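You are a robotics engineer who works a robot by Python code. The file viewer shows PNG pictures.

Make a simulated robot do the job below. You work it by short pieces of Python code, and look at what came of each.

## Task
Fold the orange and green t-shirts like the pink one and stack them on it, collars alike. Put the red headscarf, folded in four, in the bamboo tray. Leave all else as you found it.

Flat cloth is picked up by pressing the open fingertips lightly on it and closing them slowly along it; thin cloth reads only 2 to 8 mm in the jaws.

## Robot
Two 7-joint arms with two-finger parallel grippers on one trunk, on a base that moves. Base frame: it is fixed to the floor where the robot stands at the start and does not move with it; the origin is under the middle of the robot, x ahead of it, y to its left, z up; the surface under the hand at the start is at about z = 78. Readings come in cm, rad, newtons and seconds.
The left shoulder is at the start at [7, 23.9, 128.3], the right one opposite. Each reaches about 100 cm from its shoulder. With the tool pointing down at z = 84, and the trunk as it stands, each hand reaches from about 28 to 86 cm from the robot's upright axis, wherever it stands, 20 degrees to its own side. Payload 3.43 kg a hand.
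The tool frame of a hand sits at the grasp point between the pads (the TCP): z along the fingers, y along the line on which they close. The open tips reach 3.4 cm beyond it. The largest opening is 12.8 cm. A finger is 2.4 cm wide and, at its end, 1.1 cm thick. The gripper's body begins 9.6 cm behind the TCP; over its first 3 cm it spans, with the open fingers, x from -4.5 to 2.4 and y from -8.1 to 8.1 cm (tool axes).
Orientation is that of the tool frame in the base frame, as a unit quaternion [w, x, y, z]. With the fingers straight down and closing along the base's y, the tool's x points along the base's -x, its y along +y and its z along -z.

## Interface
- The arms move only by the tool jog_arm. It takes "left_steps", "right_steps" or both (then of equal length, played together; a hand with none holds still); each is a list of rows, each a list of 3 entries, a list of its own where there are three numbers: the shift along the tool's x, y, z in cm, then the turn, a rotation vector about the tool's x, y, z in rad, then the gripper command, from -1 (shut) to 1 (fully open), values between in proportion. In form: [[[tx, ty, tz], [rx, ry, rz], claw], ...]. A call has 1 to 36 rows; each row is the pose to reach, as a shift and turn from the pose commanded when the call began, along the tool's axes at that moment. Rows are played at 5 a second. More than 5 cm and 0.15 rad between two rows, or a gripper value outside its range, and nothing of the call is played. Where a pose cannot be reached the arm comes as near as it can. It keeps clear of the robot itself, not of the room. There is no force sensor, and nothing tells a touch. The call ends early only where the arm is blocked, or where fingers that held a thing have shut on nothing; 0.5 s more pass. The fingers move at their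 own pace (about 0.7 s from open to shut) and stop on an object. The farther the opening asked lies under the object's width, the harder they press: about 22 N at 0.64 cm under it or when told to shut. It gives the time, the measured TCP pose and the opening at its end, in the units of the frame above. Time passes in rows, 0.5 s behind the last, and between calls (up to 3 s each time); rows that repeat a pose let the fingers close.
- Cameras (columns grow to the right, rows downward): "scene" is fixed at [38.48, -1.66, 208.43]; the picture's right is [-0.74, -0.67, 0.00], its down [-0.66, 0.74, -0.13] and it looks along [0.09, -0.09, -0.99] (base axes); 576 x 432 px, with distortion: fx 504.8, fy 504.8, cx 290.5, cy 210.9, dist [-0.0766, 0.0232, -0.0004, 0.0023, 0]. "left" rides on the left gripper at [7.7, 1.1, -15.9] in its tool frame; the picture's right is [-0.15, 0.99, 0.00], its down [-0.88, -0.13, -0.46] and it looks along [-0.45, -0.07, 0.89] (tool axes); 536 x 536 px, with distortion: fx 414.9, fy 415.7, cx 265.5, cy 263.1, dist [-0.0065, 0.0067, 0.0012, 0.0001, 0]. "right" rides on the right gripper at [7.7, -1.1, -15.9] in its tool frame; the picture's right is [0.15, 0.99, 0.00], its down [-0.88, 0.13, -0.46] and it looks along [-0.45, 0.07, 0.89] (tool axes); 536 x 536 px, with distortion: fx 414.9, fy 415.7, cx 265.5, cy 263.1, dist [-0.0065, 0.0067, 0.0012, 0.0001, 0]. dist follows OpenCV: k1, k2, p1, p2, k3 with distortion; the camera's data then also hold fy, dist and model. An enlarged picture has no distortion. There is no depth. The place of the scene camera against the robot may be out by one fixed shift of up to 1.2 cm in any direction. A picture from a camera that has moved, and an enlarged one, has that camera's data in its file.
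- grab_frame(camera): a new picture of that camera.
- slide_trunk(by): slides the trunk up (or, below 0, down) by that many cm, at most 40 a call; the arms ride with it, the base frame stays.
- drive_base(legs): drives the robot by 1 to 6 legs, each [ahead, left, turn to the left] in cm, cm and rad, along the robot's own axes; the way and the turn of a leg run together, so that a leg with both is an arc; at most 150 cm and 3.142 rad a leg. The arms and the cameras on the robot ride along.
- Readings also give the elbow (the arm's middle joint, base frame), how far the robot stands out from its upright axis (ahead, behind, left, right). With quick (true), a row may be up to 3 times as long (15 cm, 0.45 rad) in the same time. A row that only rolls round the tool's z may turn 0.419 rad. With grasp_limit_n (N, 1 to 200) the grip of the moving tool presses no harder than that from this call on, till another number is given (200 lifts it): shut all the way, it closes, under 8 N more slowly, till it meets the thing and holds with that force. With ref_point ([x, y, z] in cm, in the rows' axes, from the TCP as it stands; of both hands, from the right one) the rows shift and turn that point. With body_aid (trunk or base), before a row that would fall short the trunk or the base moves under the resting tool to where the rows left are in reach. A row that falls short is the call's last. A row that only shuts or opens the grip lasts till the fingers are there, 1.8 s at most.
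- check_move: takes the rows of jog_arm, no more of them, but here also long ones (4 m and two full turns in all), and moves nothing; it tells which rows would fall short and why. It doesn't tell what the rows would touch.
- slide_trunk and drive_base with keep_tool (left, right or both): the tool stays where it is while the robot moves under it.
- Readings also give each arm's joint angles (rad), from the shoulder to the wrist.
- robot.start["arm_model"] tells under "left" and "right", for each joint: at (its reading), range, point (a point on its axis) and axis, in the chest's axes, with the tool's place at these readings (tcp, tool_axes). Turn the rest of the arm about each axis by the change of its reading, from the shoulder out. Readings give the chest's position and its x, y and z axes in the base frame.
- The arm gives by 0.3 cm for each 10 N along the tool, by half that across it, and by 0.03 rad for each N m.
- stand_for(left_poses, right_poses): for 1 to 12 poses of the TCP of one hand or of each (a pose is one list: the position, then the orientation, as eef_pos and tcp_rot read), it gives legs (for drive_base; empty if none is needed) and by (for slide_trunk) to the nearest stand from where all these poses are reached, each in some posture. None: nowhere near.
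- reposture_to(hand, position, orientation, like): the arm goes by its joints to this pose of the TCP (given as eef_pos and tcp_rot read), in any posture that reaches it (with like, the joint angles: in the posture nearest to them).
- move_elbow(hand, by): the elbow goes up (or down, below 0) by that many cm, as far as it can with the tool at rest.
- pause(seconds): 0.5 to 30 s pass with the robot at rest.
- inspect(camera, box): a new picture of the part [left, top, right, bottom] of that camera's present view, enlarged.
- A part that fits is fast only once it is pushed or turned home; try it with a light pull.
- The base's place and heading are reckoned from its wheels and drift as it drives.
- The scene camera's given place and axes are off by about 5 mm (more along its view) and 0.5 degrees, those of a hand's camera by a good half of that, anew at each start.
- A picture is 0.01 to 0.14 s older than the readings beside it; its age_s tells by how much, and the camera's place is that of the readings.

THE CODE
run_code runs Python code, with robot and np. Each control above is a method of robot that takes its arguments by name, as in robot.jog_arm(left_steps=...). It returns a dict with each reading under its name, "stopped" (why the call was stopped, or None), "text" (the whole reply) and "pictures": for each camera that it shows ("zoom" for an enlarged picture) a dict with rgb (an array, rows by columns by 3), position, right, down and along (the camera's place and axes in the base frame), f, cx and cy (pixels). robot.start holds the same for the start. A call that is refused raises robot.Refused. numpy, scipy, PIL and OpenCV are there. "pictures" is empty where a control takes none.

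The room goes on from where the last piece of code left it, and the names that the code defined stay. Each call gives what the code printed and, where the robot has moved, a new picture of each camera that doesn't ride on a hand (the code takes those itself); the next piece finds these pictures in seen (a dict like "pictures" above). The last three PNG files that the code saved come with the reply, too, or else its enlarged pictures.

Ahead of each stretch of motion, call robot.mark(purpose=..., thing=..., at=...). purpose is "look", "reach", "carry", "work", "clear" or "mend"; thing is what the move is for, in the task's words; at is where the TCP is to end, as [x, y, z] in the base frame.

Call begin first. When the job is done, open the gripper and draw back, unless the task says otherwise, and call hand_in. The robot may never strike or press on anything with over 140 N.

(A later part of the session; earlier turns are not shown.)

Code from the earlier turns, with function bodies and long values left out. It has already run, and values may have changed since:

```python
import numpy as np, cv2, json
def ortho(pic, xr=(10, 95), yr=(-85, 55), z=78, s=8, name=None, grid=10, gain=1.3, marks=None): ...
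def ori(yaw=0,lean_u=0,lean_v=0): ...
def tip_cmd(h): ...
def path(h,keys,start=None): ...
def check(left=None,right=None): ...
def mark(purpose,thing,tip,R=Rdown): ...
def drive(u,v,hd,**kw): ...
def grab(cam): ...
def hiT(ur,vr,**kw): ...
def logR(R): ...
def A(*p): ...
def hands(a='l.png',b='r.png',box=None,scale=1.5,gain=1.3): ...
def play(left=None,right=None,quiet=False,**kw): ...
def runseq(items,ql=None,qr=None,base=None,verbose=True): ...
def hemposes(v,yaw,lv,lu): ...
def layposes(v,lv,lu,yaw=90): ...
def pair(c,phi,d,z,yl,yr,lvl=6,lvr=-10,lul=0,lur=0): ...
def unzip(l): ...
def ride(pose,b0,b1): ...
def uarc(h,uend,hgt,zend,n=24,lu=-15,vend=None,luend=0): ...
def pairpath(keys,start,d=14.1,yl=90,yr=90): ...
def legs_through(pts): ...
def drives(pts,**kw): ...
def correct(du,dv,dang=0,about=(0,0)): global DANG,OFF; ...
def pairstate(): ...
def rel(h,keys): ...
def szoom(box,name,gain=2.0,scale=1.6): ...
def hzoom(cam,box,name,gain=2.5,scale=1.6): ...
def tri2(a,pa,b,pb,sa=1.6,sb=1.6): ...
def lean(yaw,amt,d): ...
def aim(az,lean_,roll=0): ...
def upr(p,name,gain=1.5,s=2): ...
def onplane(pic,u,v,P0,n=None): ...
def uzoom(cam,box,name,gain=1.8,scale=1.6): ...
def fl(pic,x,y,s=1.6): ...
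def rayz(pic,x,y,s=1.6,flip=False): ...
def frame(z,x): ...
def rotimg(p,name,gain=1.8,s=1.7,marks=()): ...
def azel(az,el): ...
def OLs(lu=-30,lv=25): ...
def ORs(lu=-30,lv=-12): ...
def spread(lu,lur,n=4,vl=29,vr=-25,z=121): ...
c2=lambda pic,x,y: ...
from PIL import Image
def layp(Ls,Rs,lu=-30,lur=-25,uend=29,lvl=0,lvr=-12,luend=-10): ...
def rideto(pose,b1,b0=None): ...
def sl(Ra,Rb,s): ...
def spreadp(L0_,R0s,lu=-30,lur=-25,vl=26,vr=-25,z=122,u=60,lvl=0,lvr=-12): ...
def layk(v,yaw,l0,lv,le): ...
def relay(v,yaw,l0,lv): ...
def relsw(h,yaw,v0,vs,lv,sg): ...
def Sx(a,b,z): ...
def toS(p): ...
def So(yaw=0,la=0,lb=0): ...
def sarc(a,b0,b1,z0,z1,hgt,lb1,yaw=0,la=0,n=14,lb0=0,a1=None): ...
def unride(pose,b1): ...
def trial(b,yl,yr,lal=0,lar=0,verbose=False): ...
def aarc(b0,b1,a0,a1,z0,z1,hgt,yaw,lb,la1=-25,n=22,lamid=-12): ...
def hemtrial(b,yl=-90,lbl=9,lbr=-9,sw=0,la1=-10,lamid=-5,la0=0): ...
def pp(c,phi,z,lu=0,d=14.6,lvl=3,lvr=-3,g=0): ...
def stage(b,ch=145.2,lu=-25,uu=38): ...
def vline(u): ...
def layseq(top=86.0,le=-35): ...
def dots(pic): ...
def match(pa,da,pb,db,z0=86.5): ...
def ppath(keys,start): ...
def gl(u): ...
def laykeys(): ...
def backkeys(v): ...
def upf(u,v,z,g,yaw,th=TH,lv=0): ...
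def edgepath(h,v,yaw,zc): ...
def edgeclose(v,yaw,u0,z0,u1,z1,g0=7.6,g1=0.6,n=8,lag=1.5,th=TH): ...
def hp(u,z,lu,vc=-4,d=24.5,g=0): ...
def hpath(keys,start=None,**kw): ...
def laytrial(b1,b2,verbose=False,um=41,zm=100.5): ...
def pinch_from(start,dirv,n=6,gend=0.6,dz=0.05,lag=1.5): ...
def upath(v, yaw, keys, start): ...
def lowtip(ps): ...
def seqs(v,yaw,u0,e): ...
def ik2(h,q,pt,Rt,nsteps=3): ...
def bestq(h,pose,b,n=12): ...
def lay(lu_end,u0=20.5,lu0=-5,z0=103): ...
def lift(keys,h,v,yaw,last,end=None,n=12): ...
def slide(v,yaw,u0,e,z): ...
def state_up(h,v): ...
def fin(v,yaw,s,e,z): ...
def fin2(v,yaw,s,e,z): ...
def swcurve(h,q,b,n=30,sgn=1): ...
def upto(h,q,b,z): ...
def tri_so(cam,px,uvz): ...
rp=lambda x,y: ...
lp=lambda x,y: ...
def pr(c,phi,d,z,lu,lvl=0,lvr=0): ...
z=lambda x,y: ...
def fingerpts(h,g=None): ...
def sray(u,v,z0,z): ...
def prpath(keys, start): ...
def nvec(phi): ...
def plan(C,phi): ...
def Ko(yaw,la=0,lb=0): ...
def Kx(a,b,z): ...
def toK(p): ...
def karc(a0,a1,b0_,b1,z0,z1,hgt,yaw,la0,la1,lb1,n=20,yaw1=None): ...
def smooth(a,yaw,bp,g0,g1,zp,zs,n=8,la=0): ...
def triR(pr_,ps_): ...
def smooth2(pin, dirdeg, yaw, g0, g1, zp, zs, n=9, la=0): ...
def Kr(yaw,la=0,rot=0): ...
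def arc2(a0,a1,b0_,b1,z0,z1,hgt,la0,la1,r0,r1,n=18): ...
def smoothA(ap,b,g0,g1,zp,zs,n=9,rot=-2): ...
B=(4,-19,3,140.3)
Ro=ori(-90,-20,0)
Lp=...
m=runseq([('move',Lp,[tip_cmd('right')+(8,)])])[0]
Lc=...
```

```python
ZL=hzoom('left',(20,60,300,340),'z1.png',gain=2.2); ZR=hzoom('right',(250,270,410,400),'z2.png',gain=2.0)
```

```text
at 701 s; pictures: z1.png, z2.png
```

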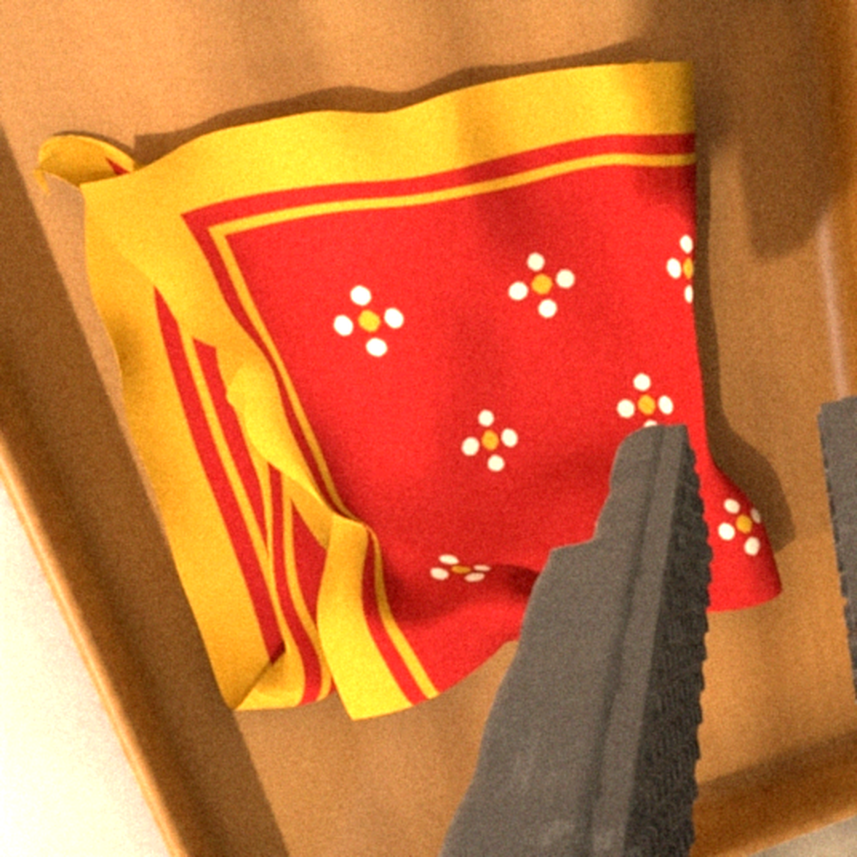

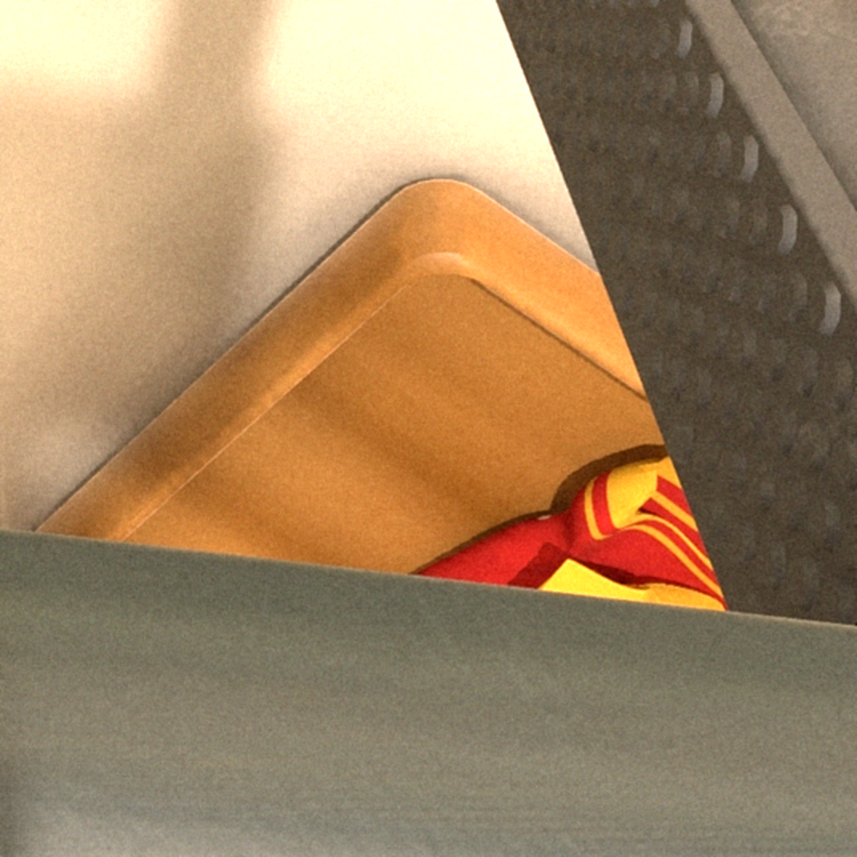

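```python
Lp=path('left',[(4,A(73,-10,93),ori(-88,-20,0),6),(9,A(55,4,102),ori(-70,-10,0),12.8)])
Rp=path('right',[(13,A(55,-36,102),None,12.8)])
m=runseq([('move',Lp,Rp)])[0]; check(Lp,Rp)
if m['err']<0.05 and m['ev']<36:
    mark('clear','red headscarf',Lp[-1][0],Lp[-1][1])
    play(Lp,Rp); hiT((62,90),(-28,4),s=26,name='tray.png',gain=1.8,z=79.5,grid=2); hiT((17,50),(-58,-24),s=24,name='stack.png',gain=1.7,z=85,grid=2); Lc,Rc=hands(gain=1.4)
```

```text
move {'ev': 34.9, 'err': 0.003, 'gap': 17.1, 'q4': 1.26} L [ 40.1  34.9 137.8] [ 1.52  0.79 -1.87  2.17  1.17 -1.28  0.18] R [ 45.3 -68.5 130.4] [ 1.26  0.76 -1.54  2.19  1.15 -1.56  0.99]
every row is in reach {'left': (3.21, 0.04), 'right': (0.54, 0.0)}
t 705.4 stopped None base [0.57, -19.07, -0.16] chest z 140.27
left tip [ 54.83   4.1  102.07] err [-0.17  0.1   0.07] rot err 0.007 open 12.8 elbow [ 40.   35.3 138.2] q [1.536, 0.815, -1.887, 2.204, 1.161, -1.278, 0.197]
right tip [ 54.78 -35.74 102.15] err [-0.22  0.26  0.15] rot err 0.004 open 12.77 elbow [ 45.7 -68.5 130.1] q [1.258, 0.756, -1.534, 2.225, 1.14, -1.587, 1.021]
at 705 s; pictures: scene, tray.png, stack.png, hands.png
```

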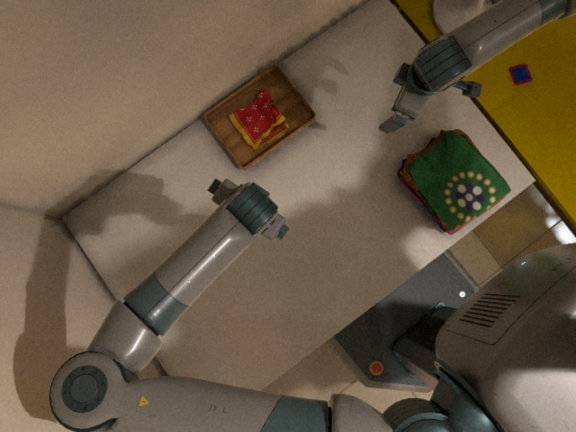

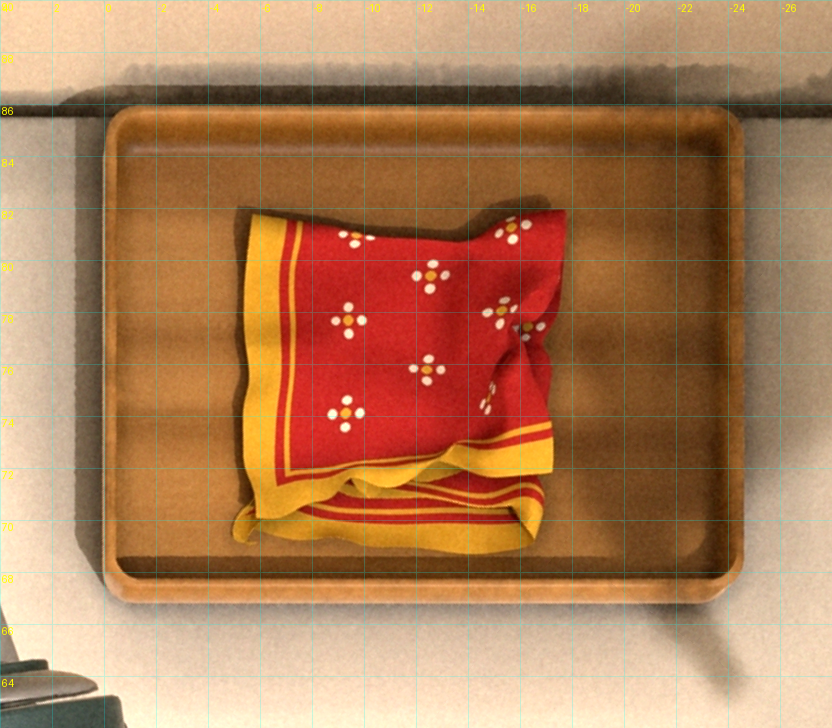

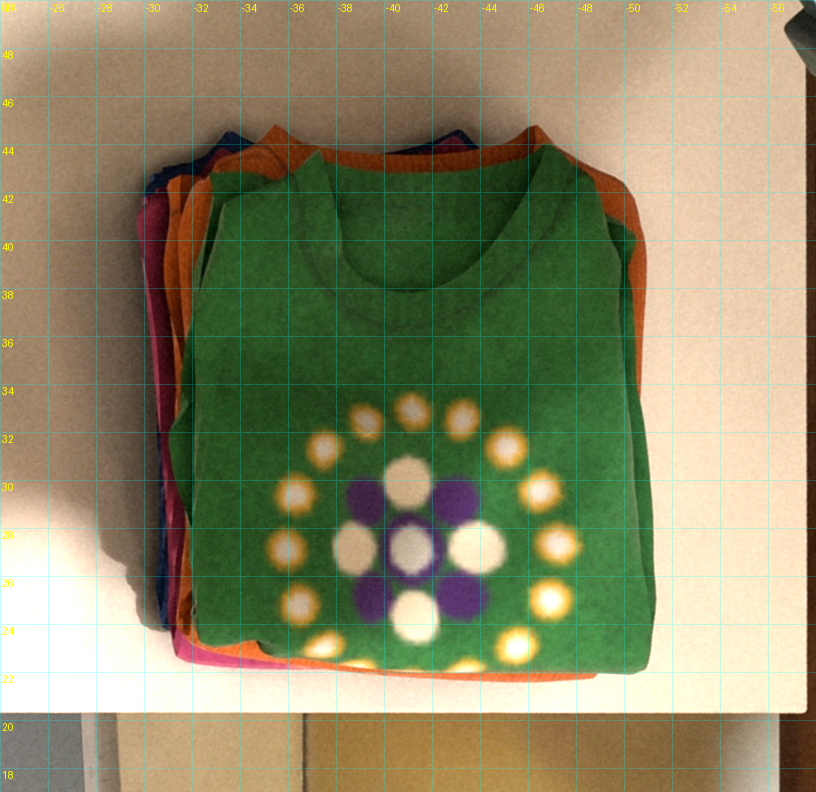

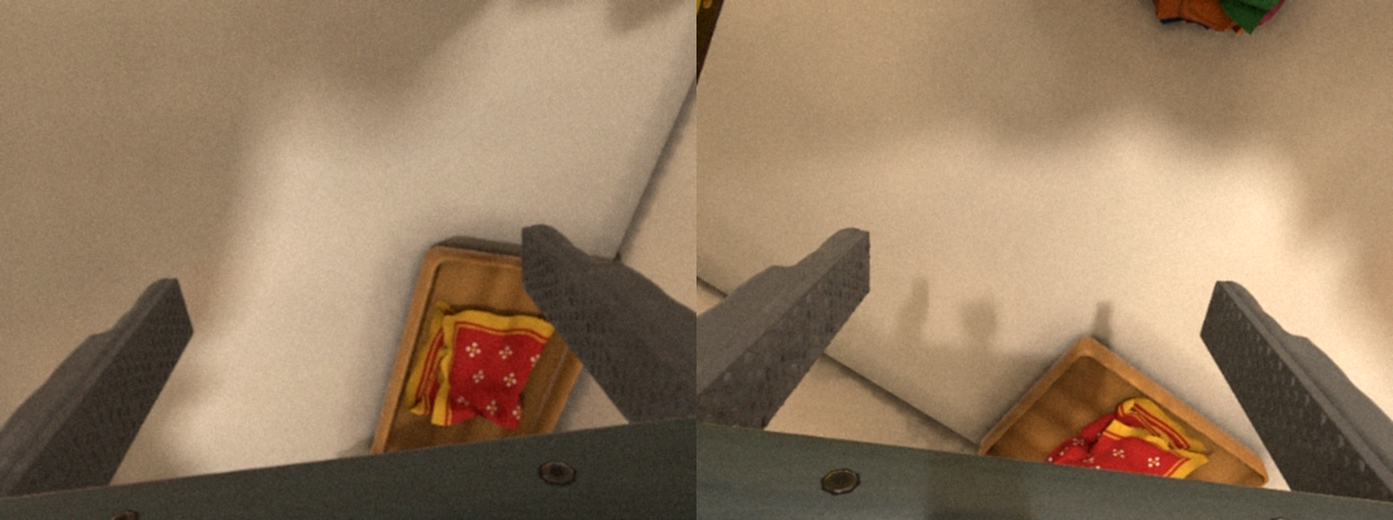

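```python
ZR=hzoom('right',(255,270,415,400),'z2.png',gain=2.0); ZL=hzoom('left',(295,205,445,355),'z1.png',gain=2.2)
Sc=grab('scene')
for nm,px,uv in (('flower',(474,350),(77.7,-9.4)),('flower',(506,351),(77.7,-9.4)),('f',(474,350),(74.1,-9.3)),('f',(479,377),(75.8,-12.4)),('top corner',(444,425),(71.85,-17.25)),('bot corner',(415,414),(69.3,-16.5)),('fold corner',(517,429),(81.9,-17.7))):
    print(nm,tri_so(Lc,lp(*px),uv+(79.5,)))
a=robot.start['pictures']['scene']['rgb']; b=robot.grab_frame(camera='scene')['pictures']['scene']['rgb']
Image.fromarray(np.clip(np.hstack([a,b])*1.5,0,255).astype(np.uint8)).resize((1500,562)).save('cmp.png')
```

```text
flower (array([ 77.67, -10.62,  75.7 ]), [1.4, 1.4])
flower (array([77.93, -9.47, 78.8 ]), [0.01, 0.01])
f (array([74.07, -9.27, 79.65]), [0.02, 0.02])
f (array([ 75.92, -12.46,  79.11]), [0.0, 0.0])
top corner (array([ 71.69, -16.49,  82.15]), [0.59, 0.59])
bot corner (array([ 69.23, -16.1 ,  81.03]), [0.33, 0.33])
fold corner (array([ 81.62, -17.61,  80.19]), [0.06, 0.06])
at 705 s; pictures: z2.png, z1.png, cmp.png
```

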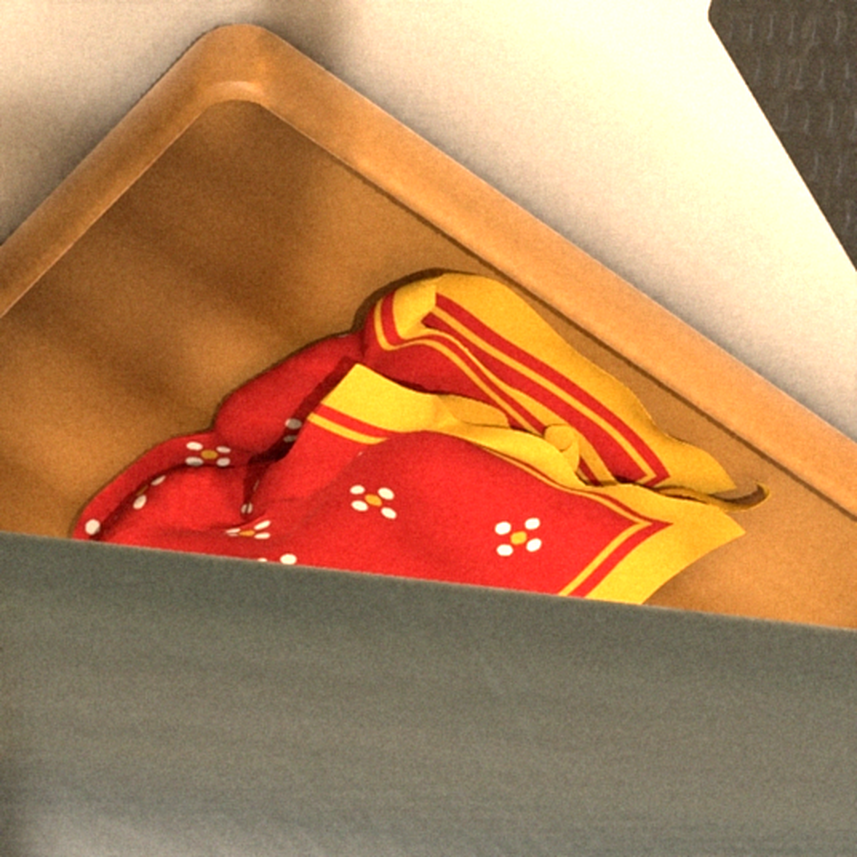

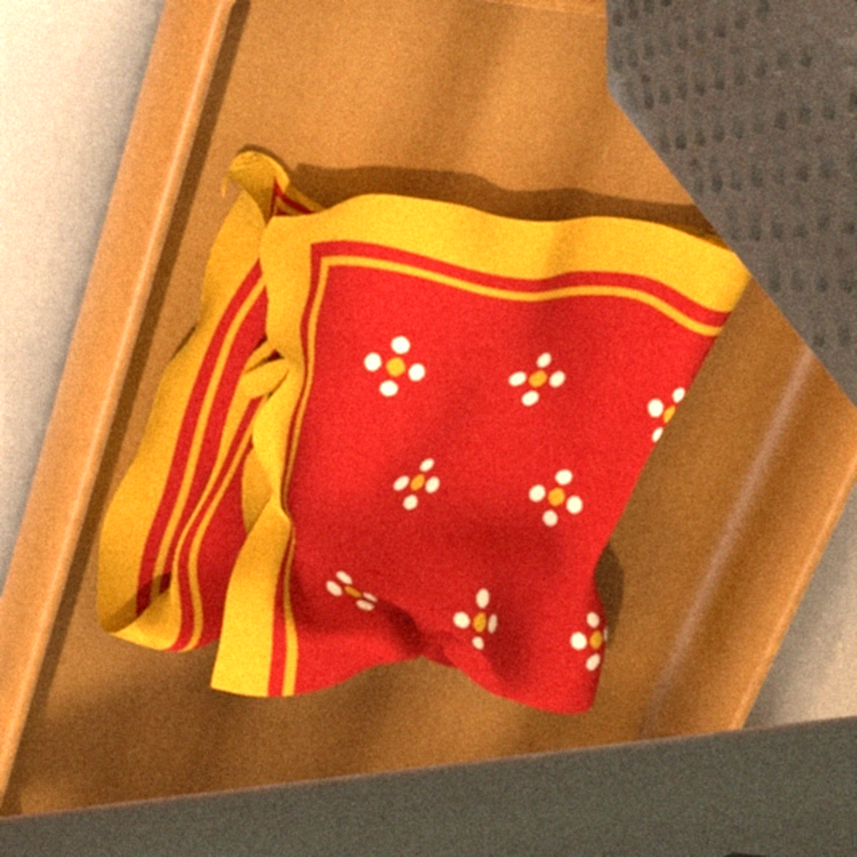

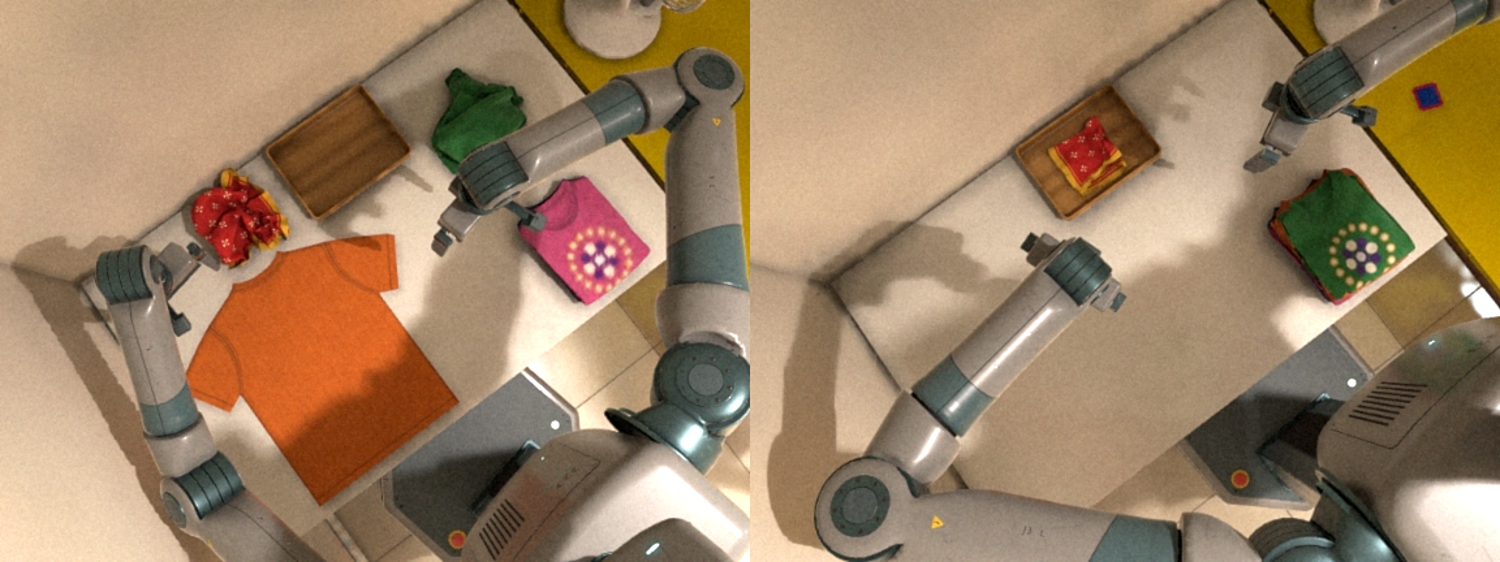

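Request:
hand_in()

```text
Handed in.
```

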